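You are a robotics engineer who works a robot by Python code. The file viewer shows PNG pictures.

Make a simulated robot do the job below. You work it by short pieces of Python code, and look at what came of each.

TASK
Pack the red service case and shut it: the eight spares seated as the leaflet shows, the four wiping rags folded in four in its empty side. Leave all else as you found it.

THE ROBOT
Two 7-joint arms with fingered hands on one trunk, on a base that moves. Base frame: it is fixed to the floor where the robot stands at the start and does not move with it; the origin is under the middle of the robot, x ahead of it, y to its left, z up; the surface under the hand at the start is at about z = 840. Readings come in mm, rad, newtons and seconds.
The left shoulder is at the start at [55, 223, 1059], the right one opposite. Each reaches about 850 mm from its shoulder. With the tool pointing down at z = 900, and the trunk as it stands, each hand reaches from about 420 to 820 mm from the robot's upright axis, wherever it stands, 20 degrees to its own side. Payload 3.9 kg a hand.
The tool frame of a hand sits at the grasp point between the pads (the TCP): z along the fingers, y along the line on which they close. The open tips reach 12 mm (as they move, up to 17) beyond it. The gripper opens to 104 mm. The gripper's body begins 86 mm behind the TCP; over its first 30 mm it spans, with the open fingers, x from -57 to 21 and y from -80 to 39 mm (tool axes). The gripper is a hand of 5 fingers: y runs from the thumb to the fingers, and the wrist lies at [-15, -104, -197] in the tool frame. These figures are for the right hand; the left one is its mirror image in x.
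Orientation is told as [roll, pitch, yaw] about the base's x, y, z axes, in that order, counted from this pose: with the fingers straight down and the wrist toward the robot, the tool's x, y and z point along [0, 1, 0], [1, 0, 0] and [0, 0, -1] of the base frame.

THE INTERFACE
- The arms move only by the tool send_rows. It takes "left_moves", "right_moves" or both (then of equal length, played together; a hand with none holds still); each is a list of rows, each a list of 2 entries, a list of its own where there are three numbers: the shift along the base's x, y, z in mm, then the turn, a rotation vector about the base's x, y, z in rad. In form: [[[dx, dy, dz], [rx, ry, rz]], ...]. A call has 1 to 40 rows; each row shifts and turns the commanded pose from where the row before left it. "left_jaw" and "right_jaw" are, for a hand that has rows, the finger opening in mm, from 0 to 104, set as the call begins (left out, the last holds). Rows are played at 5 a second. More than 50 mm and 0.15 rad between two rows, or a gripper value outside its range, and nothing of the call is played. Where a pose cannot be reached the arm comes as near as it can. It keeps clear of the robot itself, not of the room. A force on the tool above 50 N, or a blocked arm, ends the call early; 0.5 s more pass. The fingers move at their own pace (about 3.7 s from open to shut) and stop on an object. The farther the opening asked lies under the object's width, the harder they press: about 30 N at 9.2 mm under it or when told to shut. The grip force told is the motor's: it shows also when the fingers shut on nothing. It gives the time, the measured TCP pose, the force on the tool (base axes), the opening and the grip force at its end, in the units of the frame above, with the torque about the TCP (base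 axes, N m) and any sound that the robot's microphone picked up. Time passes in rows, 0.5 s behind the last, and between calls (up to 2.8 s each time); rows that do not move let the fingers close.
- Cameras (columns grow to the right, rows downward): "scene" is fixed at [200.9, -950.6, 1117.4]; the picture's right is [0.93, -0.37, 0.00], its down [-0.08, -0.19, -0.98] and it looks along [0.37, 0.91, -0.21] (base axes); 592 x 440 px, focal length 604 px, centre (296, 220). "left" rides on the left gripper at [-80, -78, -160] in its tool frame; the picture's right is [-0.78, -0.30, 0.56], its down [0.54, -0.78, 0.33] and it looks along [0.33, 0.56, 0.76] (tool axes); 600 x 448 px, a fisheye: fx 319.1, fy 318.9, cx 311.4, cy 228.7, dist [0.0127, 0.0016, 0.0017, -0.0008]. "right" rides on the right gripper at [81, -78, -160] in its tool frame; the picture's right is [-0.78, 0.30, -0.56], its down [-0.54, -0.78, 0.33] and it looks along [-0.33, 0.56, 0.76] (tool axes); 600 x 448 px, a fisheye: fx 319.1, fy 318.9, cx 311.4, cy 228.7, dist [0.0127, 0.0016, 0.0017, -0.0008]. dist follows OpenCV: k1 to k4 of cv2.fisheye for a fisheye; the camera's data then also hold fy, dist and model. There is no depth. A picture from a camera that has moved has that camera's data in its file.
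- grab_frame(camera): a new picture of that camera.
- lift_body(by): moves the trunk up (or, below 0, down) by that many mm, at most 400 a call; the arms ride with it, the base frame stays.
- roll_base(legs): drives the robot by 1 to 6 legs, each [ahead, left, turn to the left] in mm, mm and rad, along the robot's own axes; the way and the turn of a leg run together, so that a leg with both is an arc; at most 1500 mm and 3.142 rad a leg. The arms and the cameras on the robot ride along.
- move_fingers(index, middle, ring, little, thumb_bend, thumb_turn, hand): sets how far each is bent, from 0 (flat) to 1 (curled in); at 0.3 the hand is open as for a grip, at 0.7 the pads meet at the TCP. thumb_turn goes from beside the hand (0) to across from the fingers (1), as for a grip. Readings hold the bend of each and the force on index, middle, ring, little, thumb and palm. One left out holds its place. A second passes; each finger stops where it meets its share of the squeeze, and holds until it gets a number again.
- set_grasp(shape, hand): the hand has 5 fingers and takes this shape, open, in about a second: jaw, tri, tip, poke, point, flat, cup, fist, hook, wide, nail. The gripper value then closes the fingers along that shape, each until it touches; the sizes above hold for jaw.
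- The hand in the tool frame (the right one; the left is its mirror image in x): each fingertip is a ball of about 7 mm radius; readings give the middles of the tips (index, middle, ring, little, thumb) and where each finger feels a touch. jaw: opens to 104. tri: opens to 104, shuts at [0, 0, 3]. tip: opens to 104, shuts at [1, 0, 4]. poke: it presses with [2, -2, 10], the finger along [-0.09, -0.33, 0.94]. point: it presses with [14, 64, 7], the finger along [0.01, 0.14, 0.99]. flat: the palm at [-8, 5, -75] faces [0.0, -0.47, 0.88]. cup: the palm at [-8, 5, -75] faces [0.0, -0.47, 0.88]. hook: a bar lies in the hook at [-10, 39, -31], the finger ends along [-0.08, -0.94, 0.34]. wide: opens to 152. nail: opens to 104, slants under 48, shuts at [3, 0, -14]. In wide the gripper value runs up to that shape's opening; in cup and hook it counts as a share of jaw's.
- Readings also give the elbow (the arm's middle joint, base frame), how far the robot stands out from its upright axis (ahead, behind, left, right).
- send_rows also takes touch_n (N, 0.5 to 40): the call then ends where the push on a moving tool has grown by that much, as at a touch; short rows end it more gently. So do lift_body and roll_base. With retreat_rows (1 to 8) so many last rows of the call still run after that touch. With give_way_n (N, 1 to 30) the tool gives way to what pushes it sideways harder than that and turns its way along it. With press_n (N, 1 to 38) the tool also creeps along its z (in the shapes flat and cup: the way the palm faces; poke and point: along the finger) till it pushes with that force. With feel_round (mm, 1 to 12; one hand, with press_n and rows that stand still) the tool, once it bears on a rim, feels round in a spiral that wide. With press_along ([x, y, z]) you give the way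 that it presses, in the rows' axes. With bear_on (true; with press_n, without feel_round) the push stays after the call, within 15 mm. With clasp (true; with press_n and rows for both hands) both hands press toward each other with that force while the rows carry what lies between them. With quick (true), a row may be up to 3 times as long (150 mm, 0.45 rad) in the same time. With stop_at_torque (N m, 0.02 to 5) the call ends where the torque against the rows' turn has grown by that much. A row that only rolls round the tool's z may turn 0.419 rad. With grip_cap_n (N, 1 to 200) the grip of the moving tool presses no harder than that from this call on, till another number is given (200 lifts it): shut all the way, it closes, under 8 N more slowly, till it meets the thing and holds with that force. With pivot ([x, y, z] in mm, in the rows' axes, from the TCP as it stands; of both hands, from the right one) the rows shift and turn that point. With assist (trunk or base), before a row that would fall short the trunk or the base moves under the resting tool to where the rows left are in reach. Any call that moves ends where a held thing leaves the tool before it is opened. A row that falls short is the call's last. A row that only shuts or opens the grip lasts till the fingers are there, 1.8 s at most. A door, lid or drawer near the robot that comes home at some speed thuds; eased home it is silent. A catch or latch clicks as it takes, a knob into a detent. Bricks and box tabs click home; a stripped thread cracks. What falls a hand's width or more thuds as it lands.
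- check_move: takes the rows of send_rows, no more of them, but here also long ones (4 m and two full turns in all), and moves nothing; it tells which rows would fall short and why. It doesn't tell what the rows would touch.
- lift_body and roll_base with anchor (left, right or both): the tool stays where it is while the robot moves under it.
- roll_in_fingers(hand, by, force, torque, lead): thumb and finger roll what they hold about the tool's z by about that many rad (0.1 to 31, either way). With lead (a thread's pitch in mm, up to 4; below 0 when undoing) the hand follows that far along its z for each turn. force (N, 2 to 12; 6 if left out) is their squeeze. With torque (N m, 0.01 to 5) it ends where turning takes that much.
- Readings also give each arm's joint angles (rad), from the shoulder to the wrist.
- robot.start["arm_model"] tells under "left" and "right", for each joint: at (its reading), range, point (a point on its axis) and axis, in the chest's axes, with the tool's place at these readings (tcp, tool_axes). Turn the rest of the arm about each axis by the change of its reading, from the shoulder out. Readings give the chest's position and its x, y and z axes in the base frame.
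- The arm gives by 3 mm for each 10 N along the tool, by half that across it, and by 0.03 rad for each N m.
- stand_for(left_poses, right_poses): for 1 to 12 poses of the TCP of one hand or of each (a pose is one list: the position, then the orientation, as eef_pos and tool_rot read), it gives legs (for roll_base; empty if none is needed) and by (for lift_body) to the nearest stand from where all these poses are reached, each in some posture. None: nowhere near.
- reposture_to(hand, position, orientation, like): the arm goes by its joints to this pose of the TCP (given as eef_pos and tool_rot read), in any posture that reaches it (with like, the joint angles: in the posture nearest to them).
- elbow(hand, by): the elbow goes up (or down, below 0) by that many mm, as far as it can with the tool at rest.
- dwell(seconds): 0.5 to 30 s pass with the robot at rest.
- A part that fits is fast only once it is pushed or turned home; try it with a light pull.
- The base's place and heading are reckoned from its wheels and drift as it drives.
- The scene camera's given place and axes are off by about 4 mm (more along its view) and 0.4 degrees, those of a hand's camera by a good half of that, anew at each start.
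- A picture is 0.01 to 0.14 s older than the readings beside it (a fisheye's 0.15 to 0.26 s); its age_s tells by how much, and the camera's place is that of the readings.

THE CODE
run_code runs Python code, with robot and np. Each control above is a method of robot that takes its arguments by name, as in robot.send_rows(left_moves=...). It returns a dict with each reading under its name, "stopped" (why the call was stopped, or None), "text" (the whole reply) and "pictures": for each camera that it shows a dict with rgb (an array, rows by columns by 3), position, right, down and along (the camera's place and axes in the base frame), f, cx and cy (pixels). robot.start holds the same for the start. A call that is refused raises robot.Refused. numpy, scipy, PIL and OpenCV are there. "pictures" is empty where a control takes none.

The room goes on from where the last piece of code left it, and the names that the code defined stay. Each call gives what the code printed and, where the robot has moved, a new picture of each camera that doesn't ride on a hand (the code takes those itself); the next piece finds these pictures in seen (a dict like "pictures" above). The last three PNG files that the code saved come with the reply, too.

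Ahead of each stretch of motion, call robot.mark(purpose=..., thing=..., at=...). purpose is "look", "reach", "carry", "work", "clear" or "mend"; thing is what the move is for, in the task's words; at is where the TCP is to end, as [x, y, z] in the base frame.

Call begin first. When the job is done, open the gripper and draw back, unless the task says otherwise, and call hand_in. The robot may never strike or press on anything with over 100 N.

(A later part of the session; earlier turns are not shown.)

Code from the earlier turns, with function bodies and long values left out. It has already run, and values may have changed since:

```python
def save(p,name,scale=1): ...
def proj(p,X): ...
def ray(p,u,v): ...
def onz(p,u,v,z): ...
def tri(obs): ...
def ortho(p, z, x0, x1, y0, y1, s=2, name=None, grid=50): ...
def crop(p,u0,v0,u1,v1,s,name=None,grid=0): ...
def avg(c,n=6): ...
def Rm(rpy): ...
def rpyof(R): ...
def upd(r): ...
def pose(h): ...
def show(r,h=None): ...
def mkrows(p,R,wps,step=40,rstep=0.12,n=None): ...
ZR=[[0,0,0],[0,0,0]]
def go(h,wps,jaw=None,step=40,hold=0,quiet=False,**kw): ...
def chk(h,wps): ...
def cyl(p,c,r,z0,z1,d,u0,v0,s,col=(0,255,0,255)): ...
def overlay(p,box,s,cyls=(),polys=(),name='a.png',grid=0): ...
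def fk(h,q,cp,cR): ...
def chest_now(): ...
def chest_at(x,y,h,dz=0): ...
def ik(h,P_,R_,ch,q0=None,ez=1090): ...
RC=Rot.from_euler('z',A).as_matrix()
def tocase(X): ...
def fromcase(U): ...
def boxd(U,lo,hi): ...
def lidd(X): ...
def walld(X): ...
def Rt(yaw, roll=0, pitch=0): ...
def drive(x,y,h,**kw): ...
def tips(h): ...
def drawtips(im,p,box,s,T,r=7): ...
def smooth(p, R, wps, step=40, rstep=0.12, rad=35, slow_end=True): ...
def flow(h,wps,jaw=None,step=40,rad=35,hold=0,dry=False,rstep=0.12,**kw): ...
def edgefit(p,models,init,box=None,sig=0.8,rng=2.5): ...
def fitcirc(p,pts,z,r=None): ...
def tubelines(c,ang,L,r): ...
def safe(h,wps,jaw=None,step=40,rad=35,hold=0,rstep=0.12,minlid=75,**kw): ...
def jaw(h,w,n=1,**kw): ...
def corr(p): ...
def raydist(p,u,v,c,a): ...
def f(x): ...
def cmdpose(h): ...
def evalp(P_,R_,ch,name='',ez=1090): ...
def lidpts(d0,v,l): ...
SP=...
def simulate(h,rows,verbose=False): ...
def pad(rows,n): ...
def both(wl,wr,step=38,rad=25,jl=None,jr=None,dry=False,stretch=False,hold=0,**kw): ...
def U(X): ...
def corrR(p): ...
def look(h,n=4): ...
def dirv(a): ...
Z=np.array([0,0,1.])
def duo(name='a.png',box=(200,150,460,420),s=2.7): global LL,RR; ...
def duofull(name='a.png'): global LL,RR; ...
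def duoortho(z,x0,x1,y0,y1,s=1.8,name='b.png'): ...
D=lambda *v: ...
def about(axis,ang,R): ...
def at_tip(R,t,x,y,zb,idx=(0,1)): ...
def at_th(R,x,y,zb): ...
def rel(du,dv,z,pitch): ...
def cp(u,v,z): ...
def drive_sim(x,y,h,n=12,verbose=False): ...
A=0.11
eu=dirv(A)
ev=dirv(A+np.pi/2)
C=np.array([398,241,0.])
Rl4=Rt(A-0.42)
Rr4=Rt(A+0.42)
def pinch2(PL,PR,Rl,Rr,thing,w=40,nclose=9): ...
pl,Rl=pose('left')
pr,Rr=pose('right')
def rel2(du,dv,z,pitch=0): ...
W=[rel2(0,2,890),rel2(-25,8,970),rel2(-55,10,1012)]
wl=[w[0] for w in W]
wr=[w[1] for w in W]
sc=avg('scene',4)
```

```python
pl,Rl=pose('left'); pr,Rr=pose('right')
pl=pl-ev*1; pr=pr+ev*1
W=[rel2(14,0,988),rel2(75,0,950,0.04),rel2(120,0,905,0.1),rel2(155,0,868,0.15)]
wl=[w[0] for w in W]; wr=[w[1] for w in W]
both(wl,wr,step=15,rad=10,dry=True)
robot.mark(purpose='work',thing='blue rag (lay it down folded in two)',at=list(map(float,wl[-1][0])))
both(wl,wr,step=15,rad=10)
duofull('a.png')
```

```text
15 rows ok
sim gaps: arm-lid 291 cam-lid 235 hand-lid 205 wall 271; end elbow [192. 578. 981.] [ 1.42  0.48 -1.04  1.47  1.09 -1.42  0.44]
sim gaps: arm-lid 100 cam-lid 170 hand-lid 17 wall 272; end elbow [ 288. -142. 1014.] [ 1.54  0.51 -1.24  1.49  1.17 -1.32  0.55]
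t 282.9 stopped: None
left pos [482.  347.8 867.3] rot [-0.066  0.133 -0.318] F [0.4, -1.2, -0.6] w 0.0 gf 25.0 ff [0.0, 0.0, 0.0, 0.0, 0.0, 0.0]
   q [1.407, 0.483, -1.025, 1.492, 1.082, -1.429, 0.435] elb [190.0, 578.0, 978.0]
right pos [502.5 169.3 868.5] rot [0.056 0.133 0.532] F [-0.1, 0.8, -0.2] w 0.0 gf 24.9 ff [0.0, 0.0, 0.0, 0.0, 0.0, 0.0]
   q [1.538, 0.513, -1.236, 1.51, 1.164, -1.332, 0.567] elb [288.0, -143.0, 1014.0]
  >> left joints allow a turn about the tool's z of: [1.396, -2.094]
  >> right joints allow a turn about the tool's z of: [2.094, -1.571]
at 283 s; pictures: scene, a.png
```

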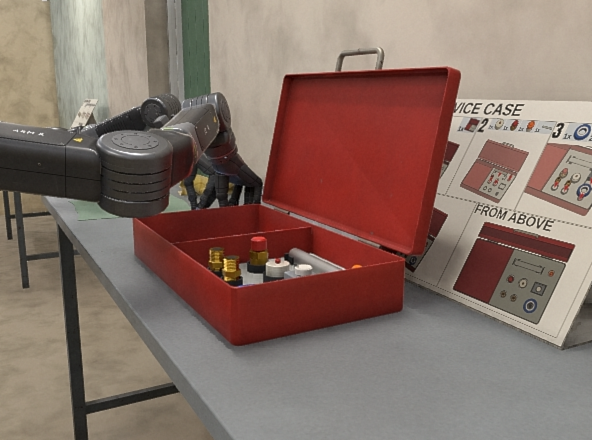

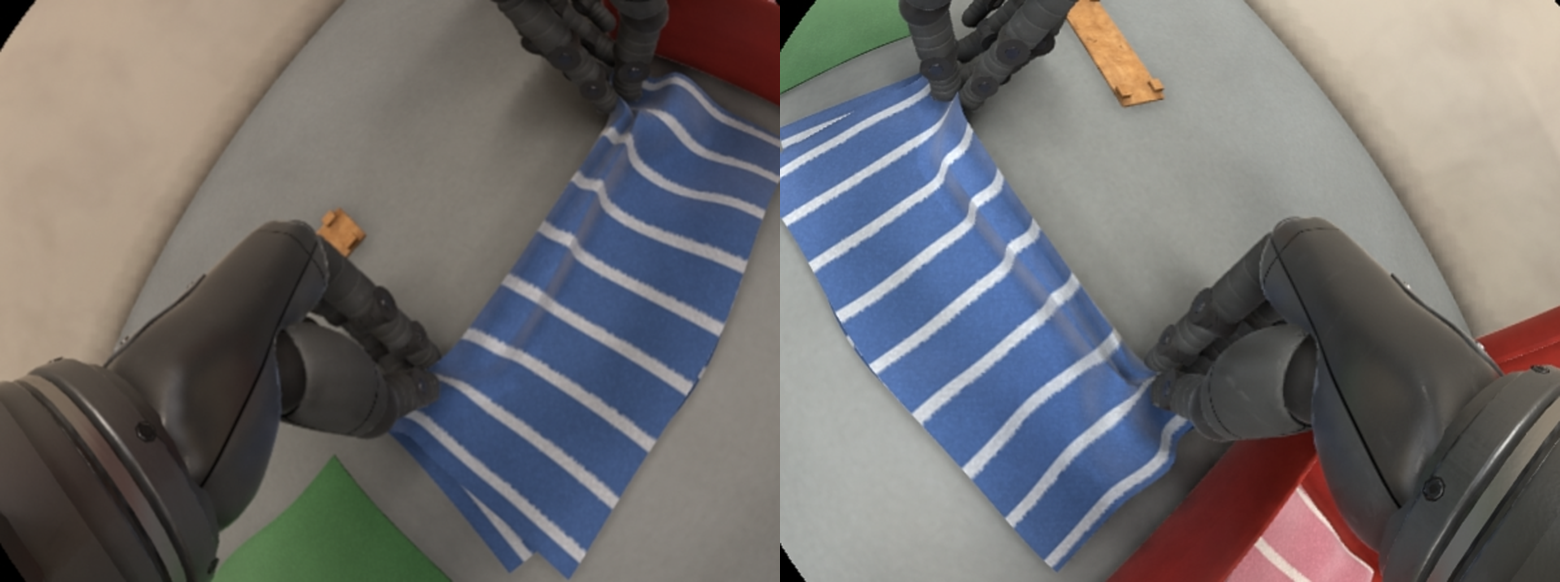

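```python
print(SP)
pl,Rl=pose('left'); pr,Rr=pose('right')
robot.mark(purpose='clear',thing='blue rag',at=list(map(float,pl+[-40,0,75])))
rows=[D(1,0,0),D(2,0,1),D(2,1,1),D(1,1,3),D(0,1,8),D(-3,1,16),D(-10,0,20),D(-16,0,16),D(-18,0,10)]
simulate('right',rows)
r=robot.send_rows(left_moves=rows,right_moves=rows,left_jaw=36,right_jaw=36); upd(r); show(r)
duofull('a.png'); duoortho(848,300,580,60,440,s=1.9,name='b.png')
```

```text
[[  -9.   33.    3.    7.]
 [ -12.   42.  -14.    8.]
 [ -14.   46.  -40.    9.]
 [ -14.   22.  -82.   11.]
 [   9.   46.  -42.    9.]
 [   0.  -33.    3.    8.]
 [   0.  -46.  -18.    9.]
 [   0.  -54.  -50.   13.]
 [   0.  -45.  -90.   17.]
 [ -85.  -86. -171.   25.]
 [  15.  -70. -150.   42.]
 [  15. -104. -197.   48.]
 [  27.    0.  -38.    8.]
 [  44.    0.  -50.    8.]
 [  47.   10.  -80.   12.]]
sim gaps: arm-lid 96 cam-lid 167 hand-lid 16 wall 266; end elbow [ 291. -148. 1048.] [ 1.65  0.53 -1.18  1.64  1.25 -1.49  0.67]
t 285.3 stopped: None
left pos [441.9 352.7 942.6] rot [-0.066  0.131 -0.316] F [0.3, -0.4, -0.5] w 37.0 gf 0.0 ff [0.0, 0.0, 0.0, 0.0, 0.0, 0.0]
   q [1.515, 0.546, -0.972, 1.644, 1.189, -1.588, 0.527] elb [187.0, 596.0, 1012.0]
right pos [461.  173.5 942.7] rot [0.056 0.131 0.532] F [-0.2, -0.1, -0.4] w 35.0 gf 0.0 ff [0.0, 0.2, 0.1, 0.0, 0.0, 0.0]
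   q [1.658, 0.534, -1.187, 1.651, 1.25, -1.489, 0.677] elb [290.0, -150.0, 1049.0]
  >> left joints allow a turn about the tool's z of: [1.745, -2.443]
  >> right joints allow a turn about the tool's z of: [2.269, -1.92]
at 285 s; pictures: scene, a.png, b.png
```

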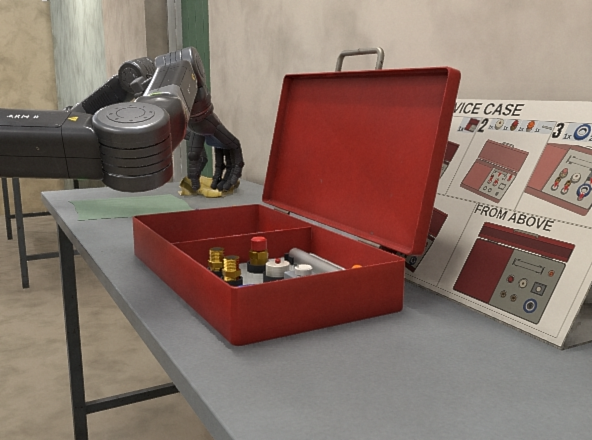

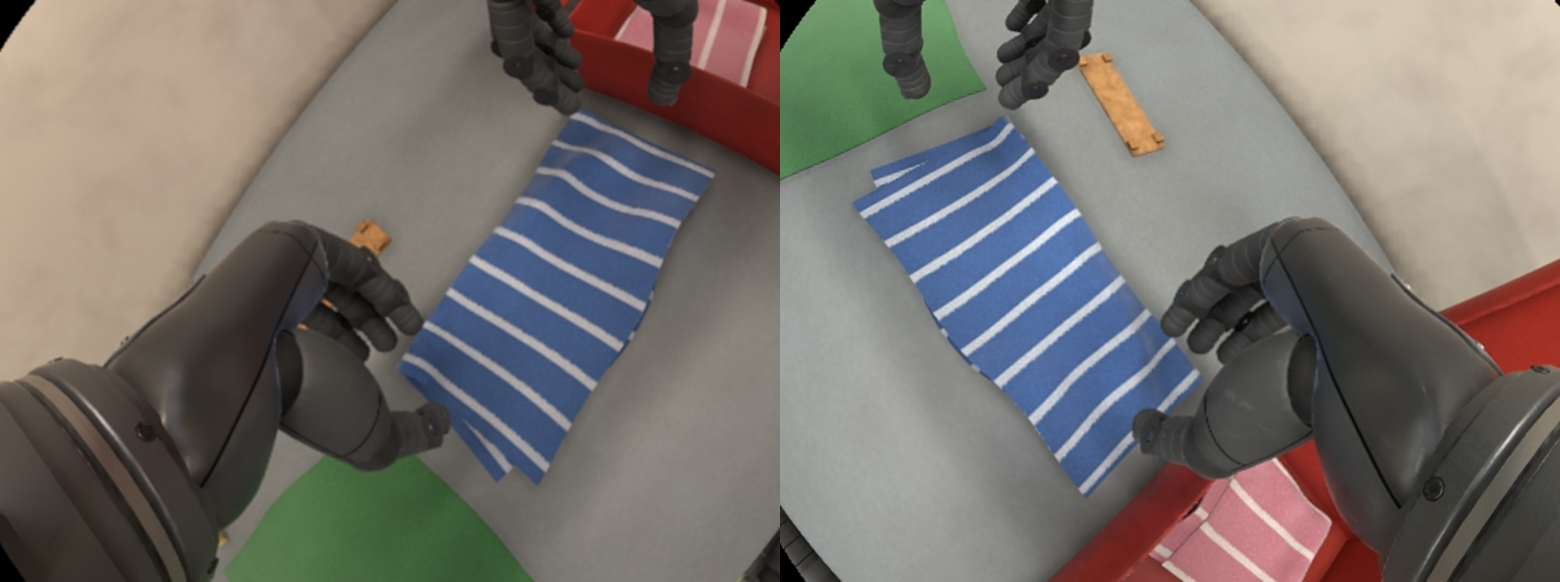

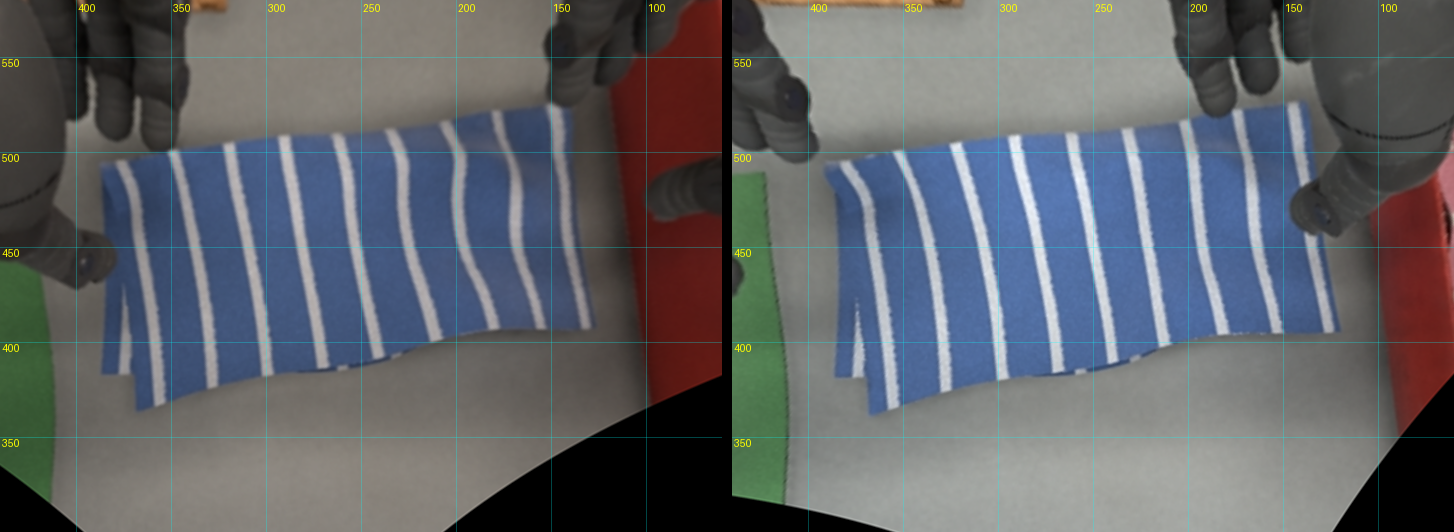

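```python
C=np.array([449,255,0.]); Rp=Rt(0.15+np.pi/2)
wr=[(np.array([452,205,945.]),Rt(1.1)),(C+[0,0,925],Rp),(C+[0,0,864],Rp)]
wl=[(np.array([425,450,975.]),Rt(-0.3)),(np.array([400,560,1000.]),Rt(-0.3))]
both(wl,wr,step=28,rad=20,dry=True)
```

```text
13 rows ok
sim gaps: arm-lid 354 cam-lid 305 hand-lid 248 wall 314; end elbow [  72.  699. 1028.] [ 1.47  1.02 -0.76  1.69  1.39 -1.53  0.13]
sim gaps: arm-lid 75 cam-lid 182 hand-lid 69 wall 310; end elbow [300. -79. 988.] [ 1.47  0.31 -1.11  1.27  1.64 -1.35 -0.73]
at 285 s; pictures: scene
```

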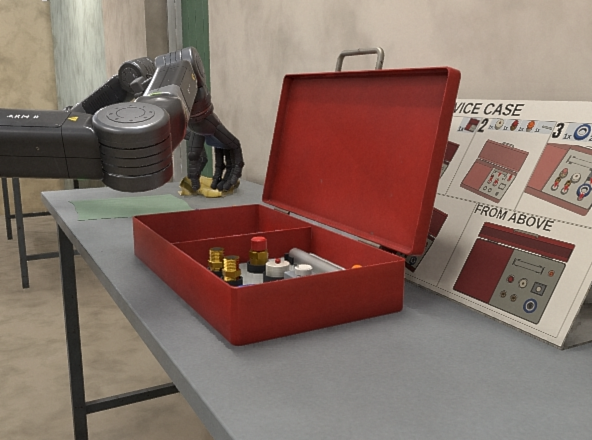

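```python
wr=[(np.array([452,205,945.]),Rt(1.1)),(C+[0,0,905],Rp)]
robot.mark(purpose='reach',thing='blue rag (middle, for the second fold)',at=list(map(float,C+[0,0,853])))
both(wl,wr,step=28,rad=20,jr=50,stretch=True)
duofull('a.png')
```

```text
t 288.2 stopped: None
left pos [399.1 560.5 999.4] rot [-0.002  0.004 -0.305] F [0.3, -0.4, -0.2] w 37.0 gf 0.0 ff [0.0, 0.0, 0.1, 0.0, 0.0, 0.0]
   q [1.475, 1.019, -0.759, 1.688, 1.398, -1.538, 0.127] elb [70.0, 698.0, 1029.0]
right pos [448.4 256.4 905.8] rot [0.009 0.002 1.724] F [0.1, 0.0, 0.0] w 48.2 gf 0.1 ff [0.0, 0.0, 0.0, 0.0, 0.0, 0.0]
   q [1.543, 0.297, -1.096, 1.25, 1.684, -1.415, -0.695] elb [304.0, -75.0, 1012.0]
  >> left joints allow a turn about the tool's z of: [1.571, -2.793]
  >> right joints allow a turn about the tool's z of: [3.316, -0.873]
at 288 s; pictures: scene, a.png
```

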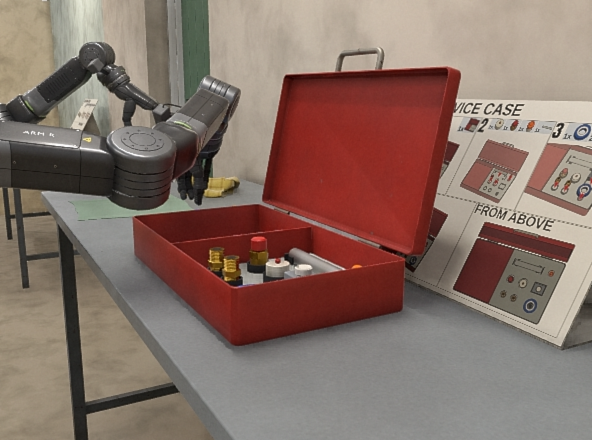

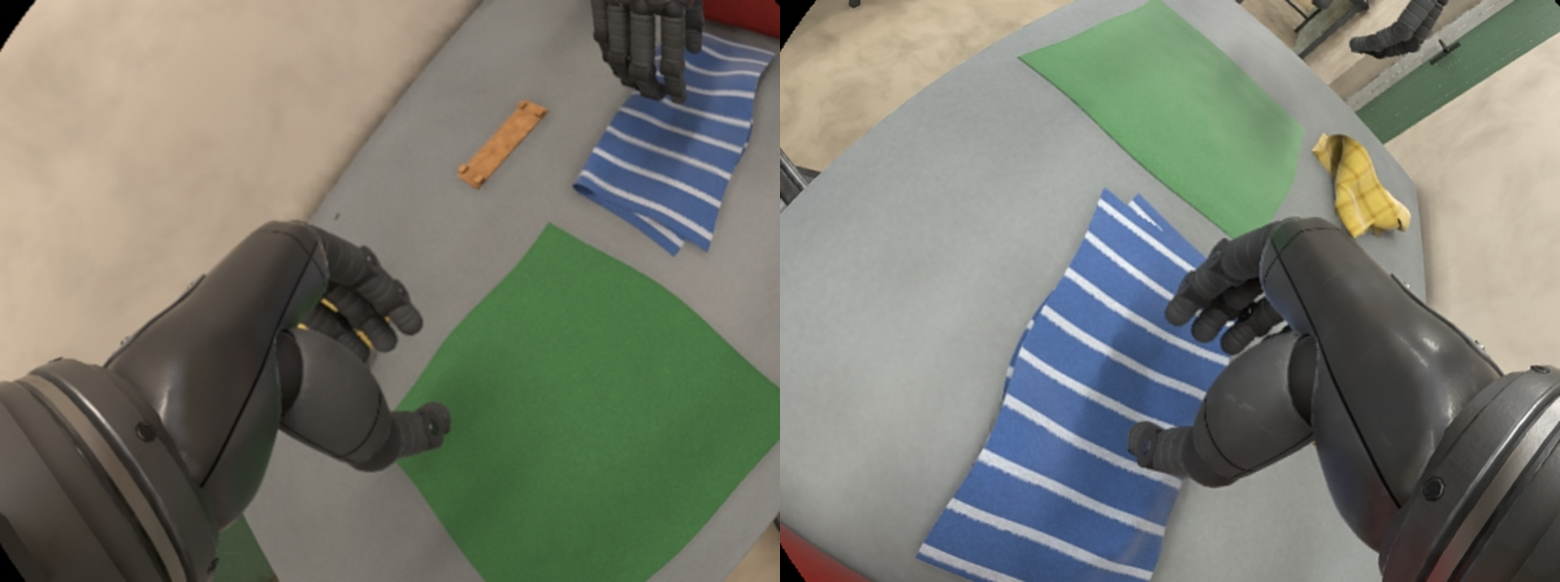

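```python
sc=seen['scene']
for u,v in((145,210),(125,207),(165,204)):
    d=ray(sc,u,v); d=d[1] if isinstance(d,tuple) else d
    o=np.array(sc['position']); t=(-75-o[1])/d[1]; print(np.round(o+t*d), np.round(o+(-120-o[1])/d[1]*d))
```

```text
[319. -75. 949.] [ 313. -120.  957.]
[292. -75. 955.] [ 287. -120.  963.]
[348. -75. 955.] [ 341. -120.  964.]
at 288 s; pictures: none, as the robot has not moved
```

```python
r=upd(robot.elbow(hand='right',by=25)); show(r,'right')
def pinch1(h,P,R,thing,nclose=11,zc=853):
    go(h,[(np.r_[P[:2],zc+11],R)],step=16)
    r=upd(robot.send_rows(**{h+'_moves':[D(0,0,-5),D(0,0,-3)]+[ZR]*3},press_n=5)); show(r,h)
    if abs(r[h+'_eef_pos'][2]-zc)>3: print('odd height'); return
    robot.mark(purpose='work',thing=thing,at=list(map(float,pose(h)[0])))
    r=upd(robot.send_rows(**{h+'_moves':[ZR]*nclose,h+'_jaw':0},grip_cap_n=25,press_n=5)); show(r,h)
pinch1('right',C,Rp,'blue rag (pinch both layers at the middle)')
duofull('a.png')
```

```text
t 288.9 stopped: None
right pos [448.4 256.6 905.7] rot [0.009 0.002 1.723] F [-0.3, -0.4, 0.0] w 48.2 gf 0.2 ff [0.0, 0.0, 0.1, 0.0, 0.0, 0.0]
   q [1.642, 0.335, -1.276, 1.251, 1.829, -1.306, -0.714] elb [306.0, -86.0, 1040.0]
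t 290.7 stopped: None
right pos [449.3 254.2 863.9] rot [-0.003  0.     1.723] F [0.2, -0.1, -0.3] w 48.2 gf 0.0 ff [0.0, 0.0, 0.0, 0.1, 0.0, 0.1]
   q [1.564, 0.353, -1.286, 1.278, 1.78, -1.248, -0.744] elb [302.0, -92.0, 1015.0]
  >> right joints allow a turn about the tool's z of: [3.491, -1.047]
t 291.9 stopped: None
right pos [449.4 254.3 853.1] rot [-0.005  0.     1.723] F [-0.9, -0.5, 7.2] w 48.8 gf 0.0 ff [0.0, 0.0, 0.0, 0.0, 0.1, 0.1]
   q [1.545, 0.351, -1.288, 1.272, 1.768, -1.236, -0.756] elb [300.9, -91.0, 1009.0]
  >> right joints allow a turn about the tool's z of: [3.491, -1.047]
t 296.5 stopped: None
right pos [449.5 253.9 854.5] rot [-0.005 -0.002  1.723] F [0.8, -0.1, 5.0] w 0.0 gf 24.9 ff [0.0, 0.1, 0.1, 0.1, 0.0, 0.1]
   q [1.545, 0.353, -1.285, 1.276, 1.768, -1.237, -0.754] elb [301.0, -92.0, 1009.0]
  >> right joints allow a turn about the tool's z of: [3.491, -1.047]
at 297 s; pictures: scene, a.png
```

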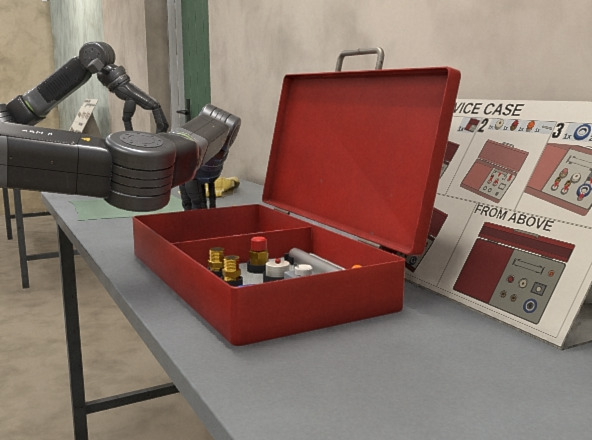

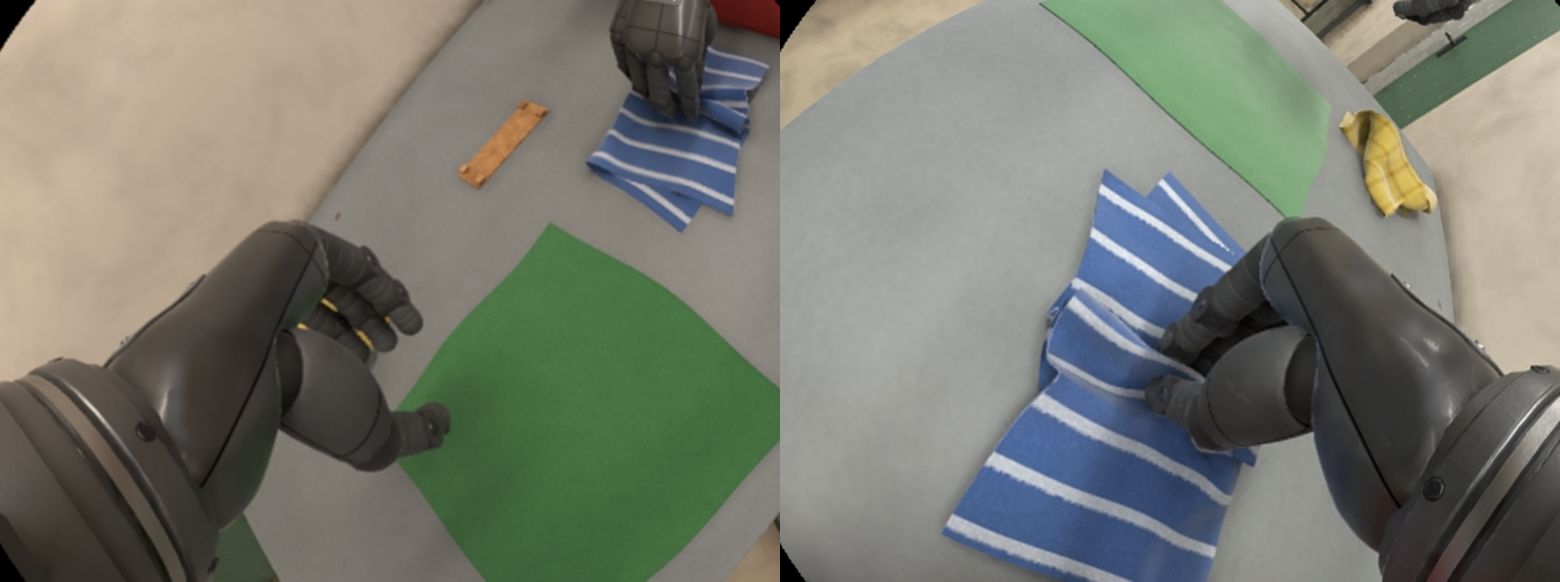

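```python
p,R=pose('right'); Rc2=Rt(0.121+np.pi/2)
wps=[(p+[0,0,30],R),(p+[-5,-3,150],R),(cp(-160,75,1020),Rc2)]
flow('right',wps,step=22,rad=25,dry=True)
robot.mark(purpose='carry',thing='blue rag, folded in four',at=list(map(float,cp(-166,-122,868))))
safe('right',wps,step=22,rad=25)
duofull('a.png'); sc=avg('scene',4); crop(sc,100,100,280,260,5,'c.png')
```

```text
sim gaps: arm-lid 76 cam-lid 183 hand-lid 70 wall 310; end elbow [ 277. -177. 1082.] [ 1.77  0.63 -1.13  1.61  1.96 -1.47 -0.5 ]
12 every row is in reach
t 299.5 stopped: None
right pos [ 381.5  161.6 1017.3] rot [0.004 0.002 1.686] F [0.4, 0.0, -0.4] w 0.0 gf 25.6 ff [0.1, 0.0, 0.0, 0.0, 0.0, 0.1]
   q [1.765, 0.628, -1.126, 1.623, 1.95, -1.47, -0.48] elb [277.0, -179.0, 1079.0]
  >> right joints allow a turn about the tool's z of: [3.84, -2.094]
at 302 s; pictures: scene, a.png, c.png
```

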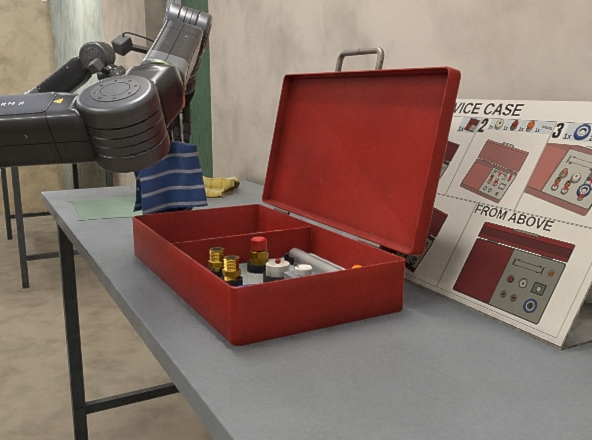

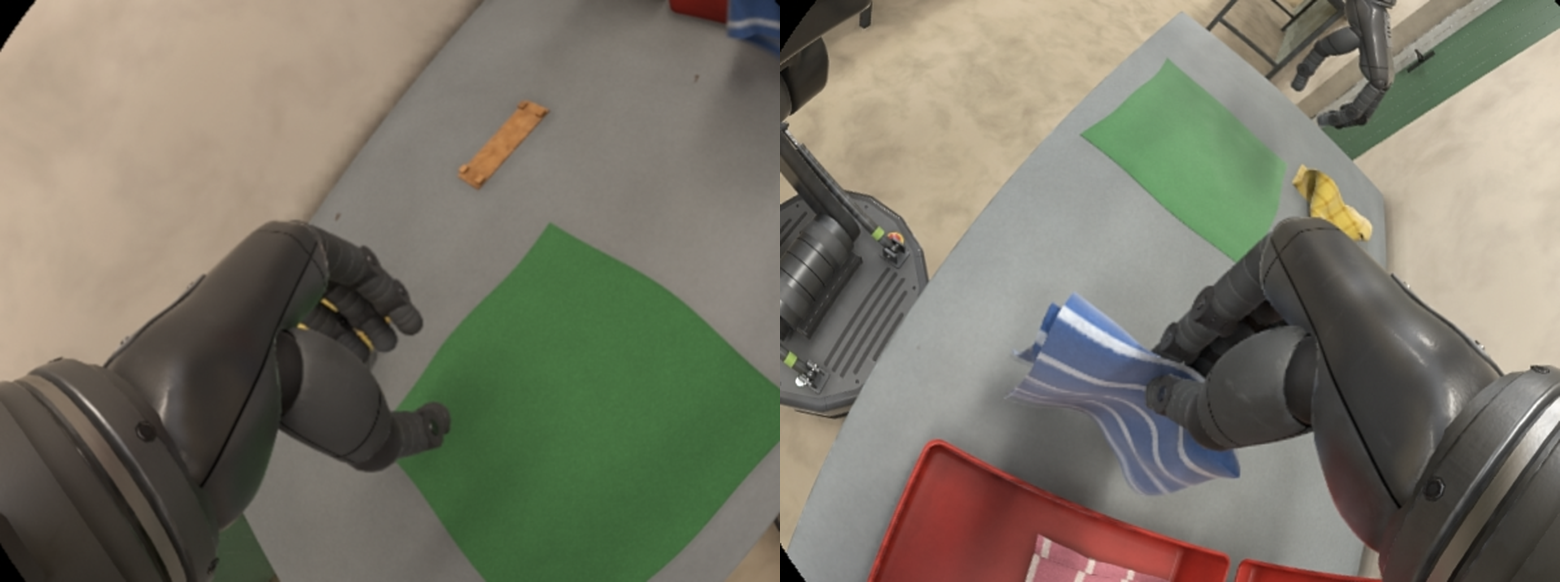

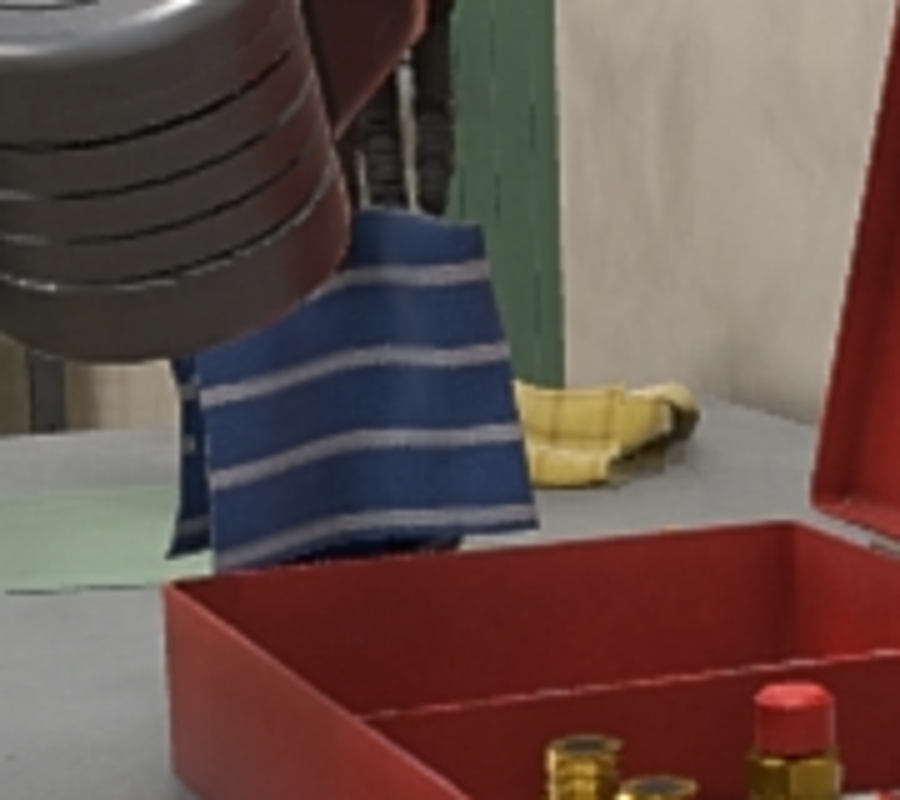

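```python
k=1/1.3
P={'front ridge':[(RR,(1072-780)*k,293*k)],'front bottom thumb':[(RR,(1007-780)*k,396*k),(sc,143,215)],'front bottom far':[(RR,(1015-780)*k,354*k),(sc,133.5,211.5)],'back bottom':[(RR,(1150-780)*k,495*k),(sc,207.5,205.5)],'back ridge':[(RR,(1236-780)*k,477*k),(sc,196,145.5)]}
for n,v in P.items():
    if len(v)>1: X,e=tri(v); print(n,X,np.round(tocase(X)),e)
    else: X=onz(*v[0],1012); print(n,np.round(tocase(X)))
X=onz(RR,(934-780)*k,440*k,910); print('case FL corner',np.round(tocase(X),1)); print(np.round(tocase(pose('right')[0])))
```

```text
front ridge [-218.   86. 1012.]
front bottom thumb [339.3 132.5 899.7] [-206.   52.  900.] [[3.4, 3.0], [-2.2, 0.2]]
front bottom far [326.9 158.8 902.3] [-216.   79.  902.] [[2.7, 2.6], [-1.9, 0.1]]
back bottom [458.3 126.9 909.2] [-89.  32. 909.] [[1.3, 0.8], [-0.7, 0.4]]
back ridge [ 441.4  134.7 1018.4] [-105.   42. 1018.] [[4.0, 2.0], [-1.3, 0.9]]
case FL corner [-239.7    3.2  910. ]
[-160.   75. 1017.]
at 302 s; pictures: none, as the robot has not moved
```

```python
u=-164; Rc2=Rt(0.121+np.pi/2-0.08)
wps=[(cp(u,50,995),Rc2),(cp(u,-15,968),Rc2),(cp(u,-65,930),Rc2),(cp(u,-102,895),Rc2),(cp(u,-125,872),Rc2)]
flow('right',wps,step=16,rad=15,dry=True)
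safe('right',wps,step=16,rad=15)
RR=look('right'); save(RR,'a.png',2)
```

```text
sim gaps: arm-lid 154 cam-lid 260 hand-lid 116 wall 396; end elbow [ 169. -302. 1021.] [ 1.41  1.13 -1.12  1.67  1.99 -1.37 -0.99]
16 every row is in reach
t 305.9 stopped: None
right pos [401.8 -36.5 871.9] rot [ 0.    -0.01   1.618] F [-0.3, 0.2, -0.4] w 0.0 gf 25.0 ff [0.0, 0.1, 0.0, 0.0, 0.0, 0.0]
   q [1.412, 1.129, -1.126, 1.679, 1.998, -1.368, -0.99] elb [169.0, -304.0, 1020.0]
  >> right joints allow a turn about the tool's z of: [3.491, -2.269]
at 306 s; pictures: scene, a.png
```

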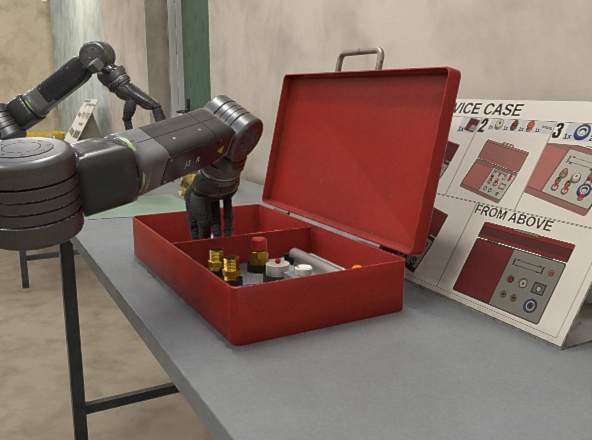

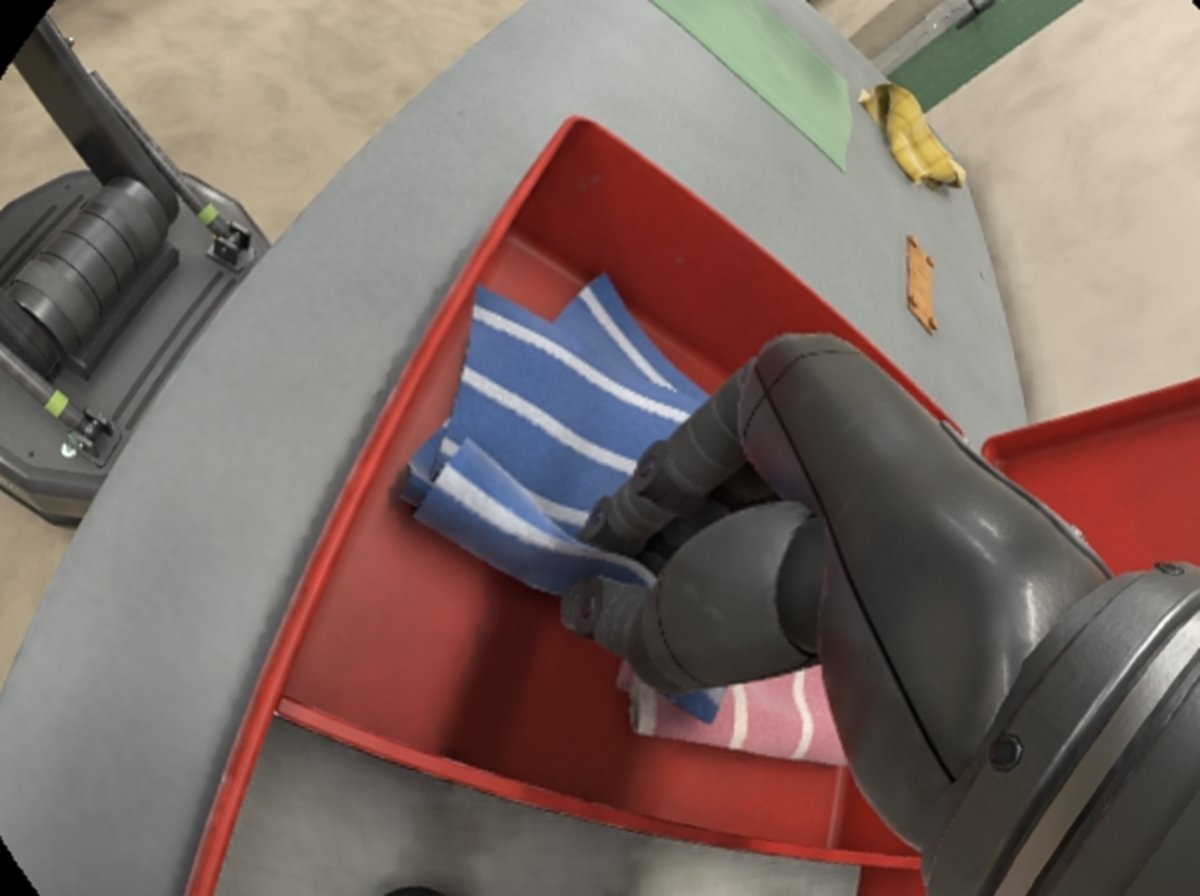

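```python
p,R=pose('right'); ev=dirv(0.121+np.pi/2); eu=dirv(0.121)
robot.mark(purpose='clear',thing='blue rag',at=list(map(float,p+[0,0,100])))
rows=[D(*(-ev*a+Z*b)) for a,b in[(2,0),(2,0),(2,1),(2,3),(4,6),(6,9),(6,14),(2,22),(-8,25),(-16,18)]]
r=upd(robot.send_rows(right_moves=rows,right_jaw=34,touch_n=None) if False else robot.send_rows(right_moves=rows,right_jaw=34)); show(r,'right')
RR=look('right'); save(RR,'a.png',2); ortho(RR,858,300,620,-150,150,3,'b.png')
```

```text
t 308.4 stopped: None
right pos [401.3 -38.5 969.6] rot [ 0.    -0.009  1.618] F [0.1, -0.3, -0.4] w 34.5 gf 0.1 ff [0.0, 0.0, 0.0, 0.0, 0.0, 0.1]
   q [1.581, 1.08, -1.03, 1.623, 2.047, -1.578, -0.86] elb [186.0, -294.0, 1046.0]
  >> right joints allow a turn about the tool's z of: [3.84, -2.094]
at 308 s; pictures: scene, a.png, b.png
```

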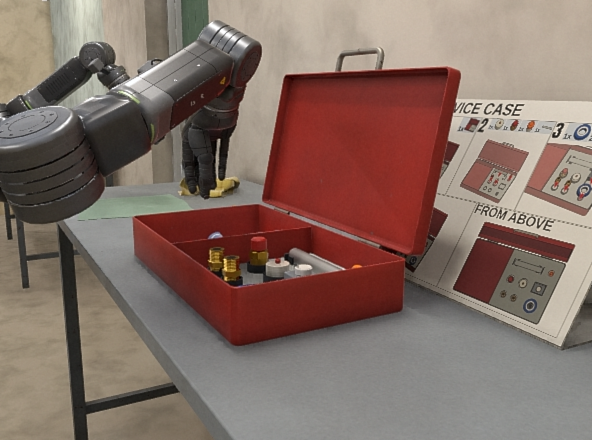

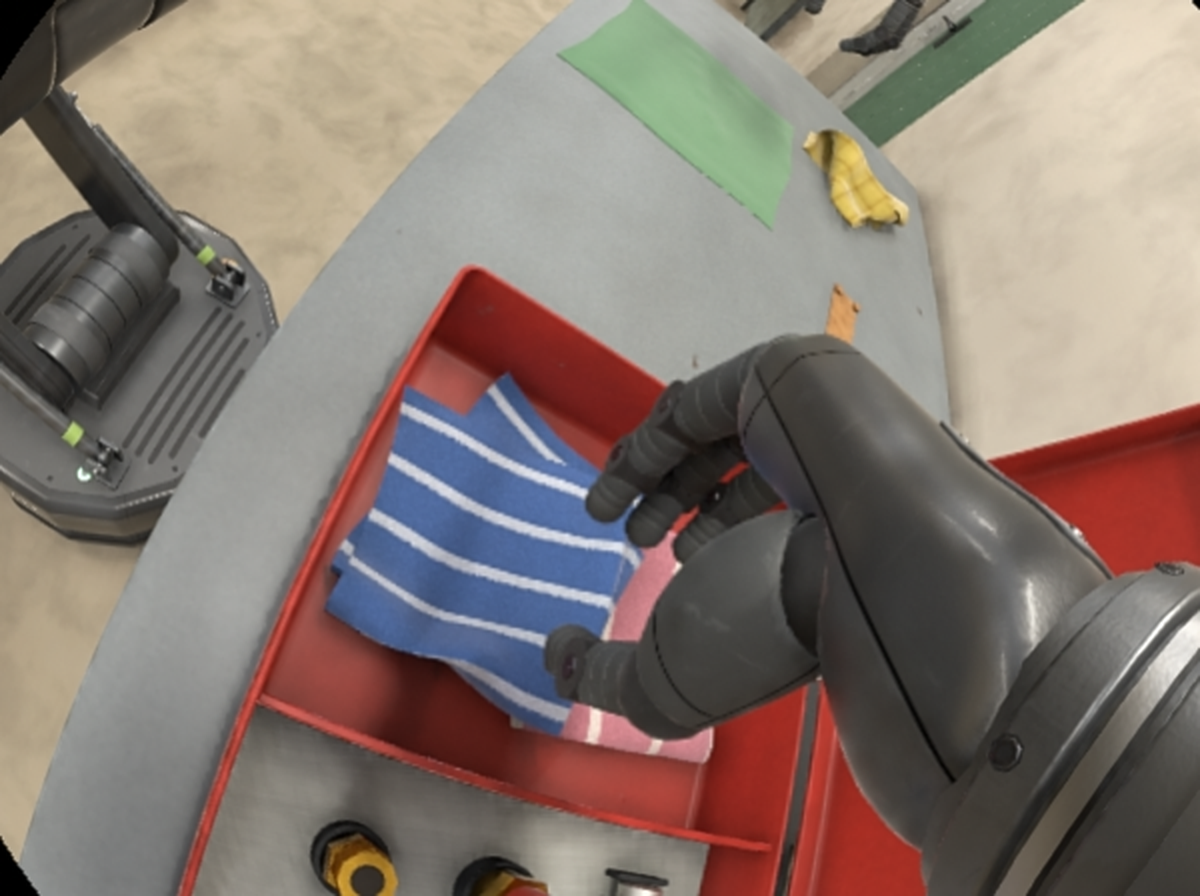

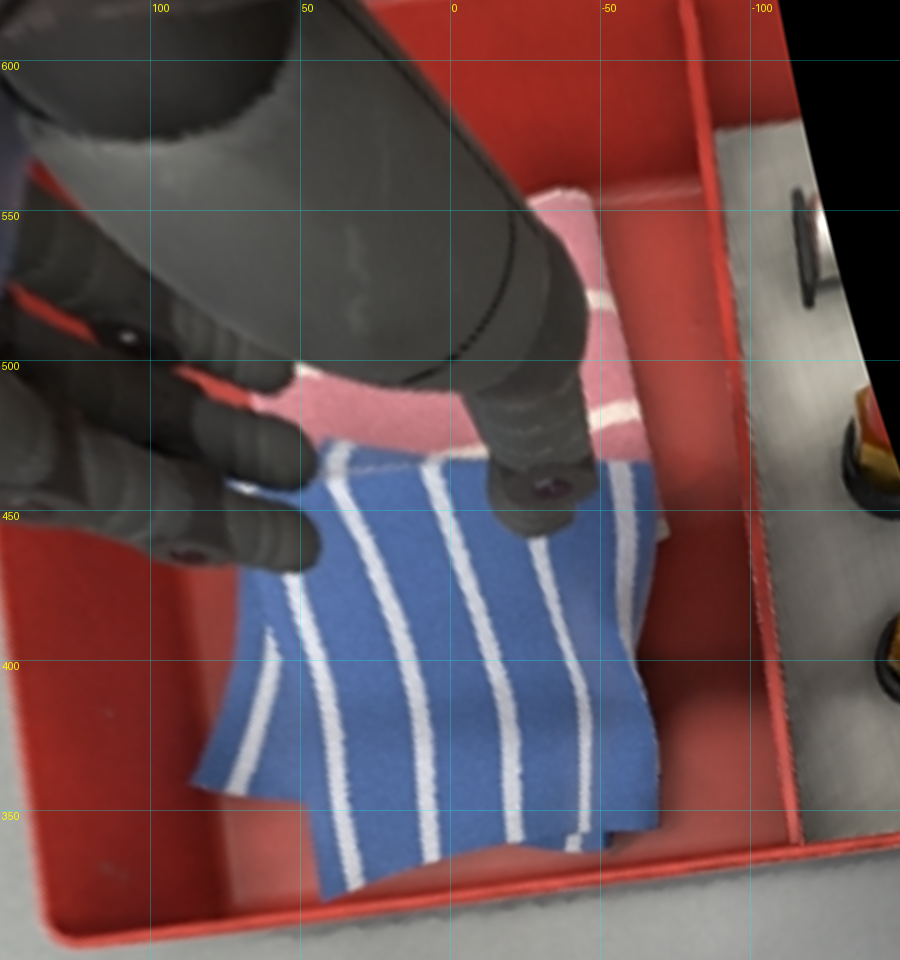

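```python
sc=avg('scene',6); crop(sc,125,195,275,265,7,'c.png',grid=10)
crop(RR,150,170,360,390,4.5,'a.png',grid=10)
for z in (848,858,870,880): print(z,np.round(tocase(onz(RR,254.5,186.5,z))),np.round(tocase(onz(RR,203.5,193.5,z))))
```

```text
848 [-189.   11.  848.] [-235.  -30.  848.]
858 [-191.    4.  858.] [-235.  -36.  858.]
870 [-194.   -5.  870.] [-236.  -43.  870.]
880 [-196.  -13.  880.] [-236.  -49.  880.]
at 308 s; pictures: c.png, a.png
```

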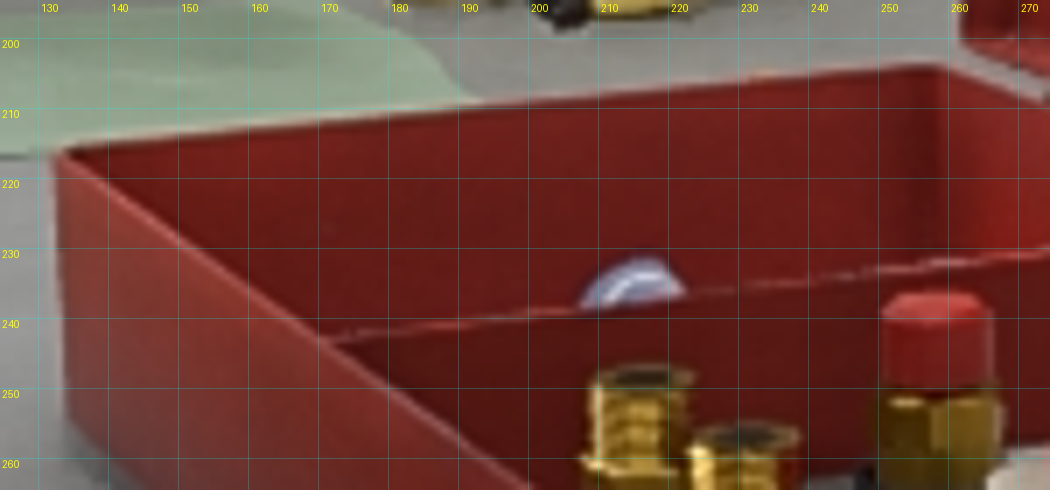

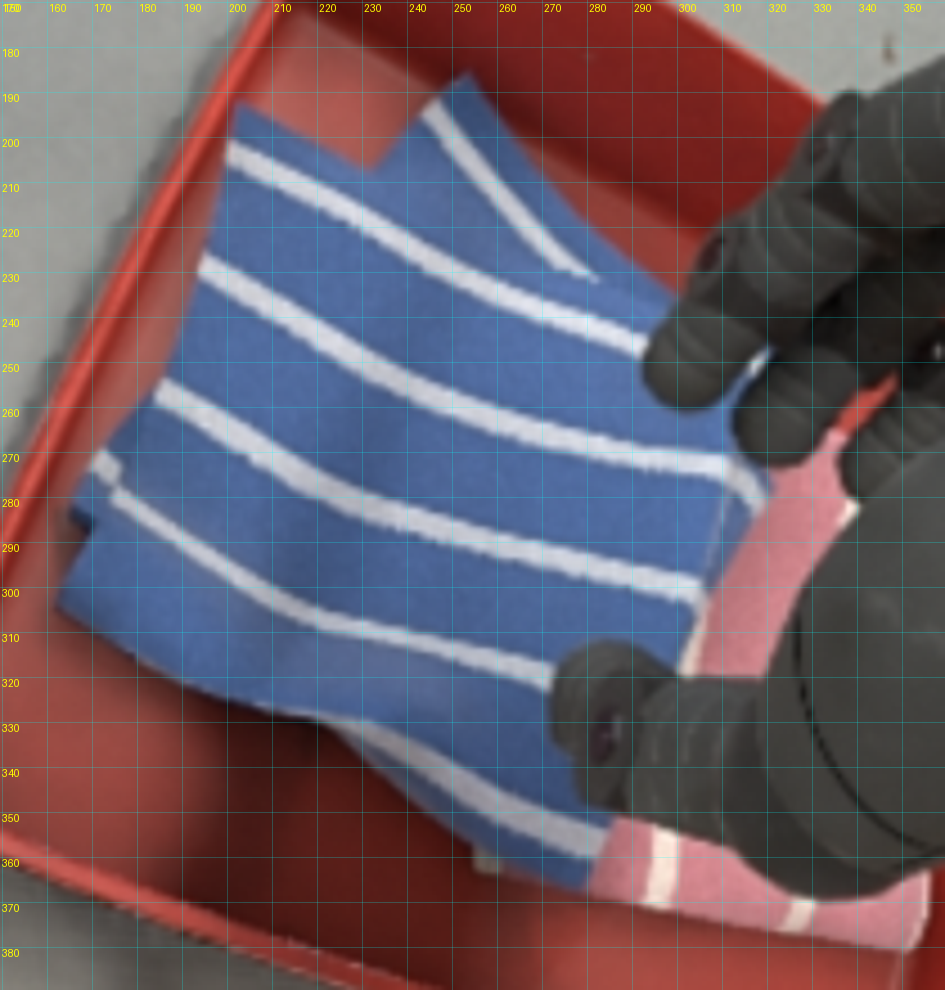

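```python
for n,(u,v) in {'junction a':(216,177),'junction b':(303,220),'notch':(231,206),'stripe end':(246,192),'stripe mid':(262,214),'stripe in':(280,229),'edge mid':(275,212),'edge in':(300,236),'top edge':(265,222),'top corner':(202,192),'front junction':(183,236)}.items():
    print(n,[np.round(tocase(onz(RR,u,v,z))[:2]).tolist() for z in(843,850,860)])
print('rim FL',np.round(tocase(onz(RR,236,133,910)),1),'rim left',np.round(tocase(onz(RR,300,171,910)),1),'divider',np.round(tocase(onz(RR,130,350,905)),1))
```

```text
junction a [[-231.0, -1.0], [-232.0, -6.0], [-232.0, -13.0]]
junction b [[-118.0, 10.0], [-121.0, 5.0], [-126.0, -2.0]]
notch [[-203.0, -23.0], [-204.0, -27.0], [-205.0, -33.0]]
stripe end [[-194.0, 2.0], [-196.0, -3.0], [-197.0, -10.0]]
stripe mid [[-168.0, -12.0], [-170.0, -17.0], [-173.0, -23.0]]
stripe in [[-142.0, -17.0], [-145.0, -22.0], [-148.0, -28.0]]
edge mid [[-154.0, -1.0], [-157.0, -6.0], [-160.0, -13.0]]
edge in [[-116.0, -12.0], [-119.0, -16.0], [-124.0, -23.0]]
top edge [[-161.0, -19.0], [-163.0, -23.0], [-166.0, -30.0]]
top corner [[-237.0, -26.0], [-237.0, -30.0], [-237.0, -36.0]]
front junction [[-233.0, -79.0], [-234.0, -82.0], [-234.0, -86.0]]
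rim FL [-239.7    6.3  910. ] rim left [-167.5    9.9  910. ] divider [-238.1 -195.9  905. ]
at 308 s; pictures: none, as the robot has not moved
```

```python
tip=np.array([14,64,7.])
Rq=about(eu,0.10,Rt(0.121+np.pi/2))   # top of the hand leans a little away from the left wall
print('finger dir (case u,v,z)',np.round(RC.T@Rq@[0.01,0.14,0.99],2))
robot.mark(purpose='mend',thing='blue rag (slide the stray corner into line)',at=list(map(float,cp(-183,-19,843)-Rq@tip)))
r=upd(robot.set_grasp(shape='point',hand='right')); print(r['right_fingertips'],r['right_bend'])
safe('right',[(cp(-183,-21,925)-Rq@tip,Rq)],step=20)
print(np.round([tocase(t) for t in tips('right')]))
RR=look('right'); save(RR,'a.png',2)
```

```text
finger dir (case u,v,z) [-0.01  0.24 -0.97]
[[15.0, 65.4, -1.7], [-9.5, -7.7, -54.8], [-24.9, -11.0, -56.6], [-37.7, -10.9, -61.8], [16.5, 39.1, -26.1]] [0.26, 0.98, 0.96, 0.97, 0.93, 0.56]
t 311.4 stopped: None
right pos [392.8   1.3 925.2] rot [ 0.    -0.101  1.686] F [0.0, 0.1, -0.2] w 0.0 gf 0.0 ff [0.0, 0.0, 0.1, 0.0, 0.0, 0.1]
   q [1.477, 1.07, -1.066, 1.688, 2.089, -1.422, -0.937] elb [186.0, -292.0, 1026.0]
  >> right joints allow a turn about the tool's z of: [3.665, -2.269]
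[[-182.  -23.  932.]
 [-159.  -97.  982.]
 [-144. -101.  985.]
 [-133. -102.  991.]
 [-187.  -56.  955.]]
at 311 s; pictures: scene, a.png
```

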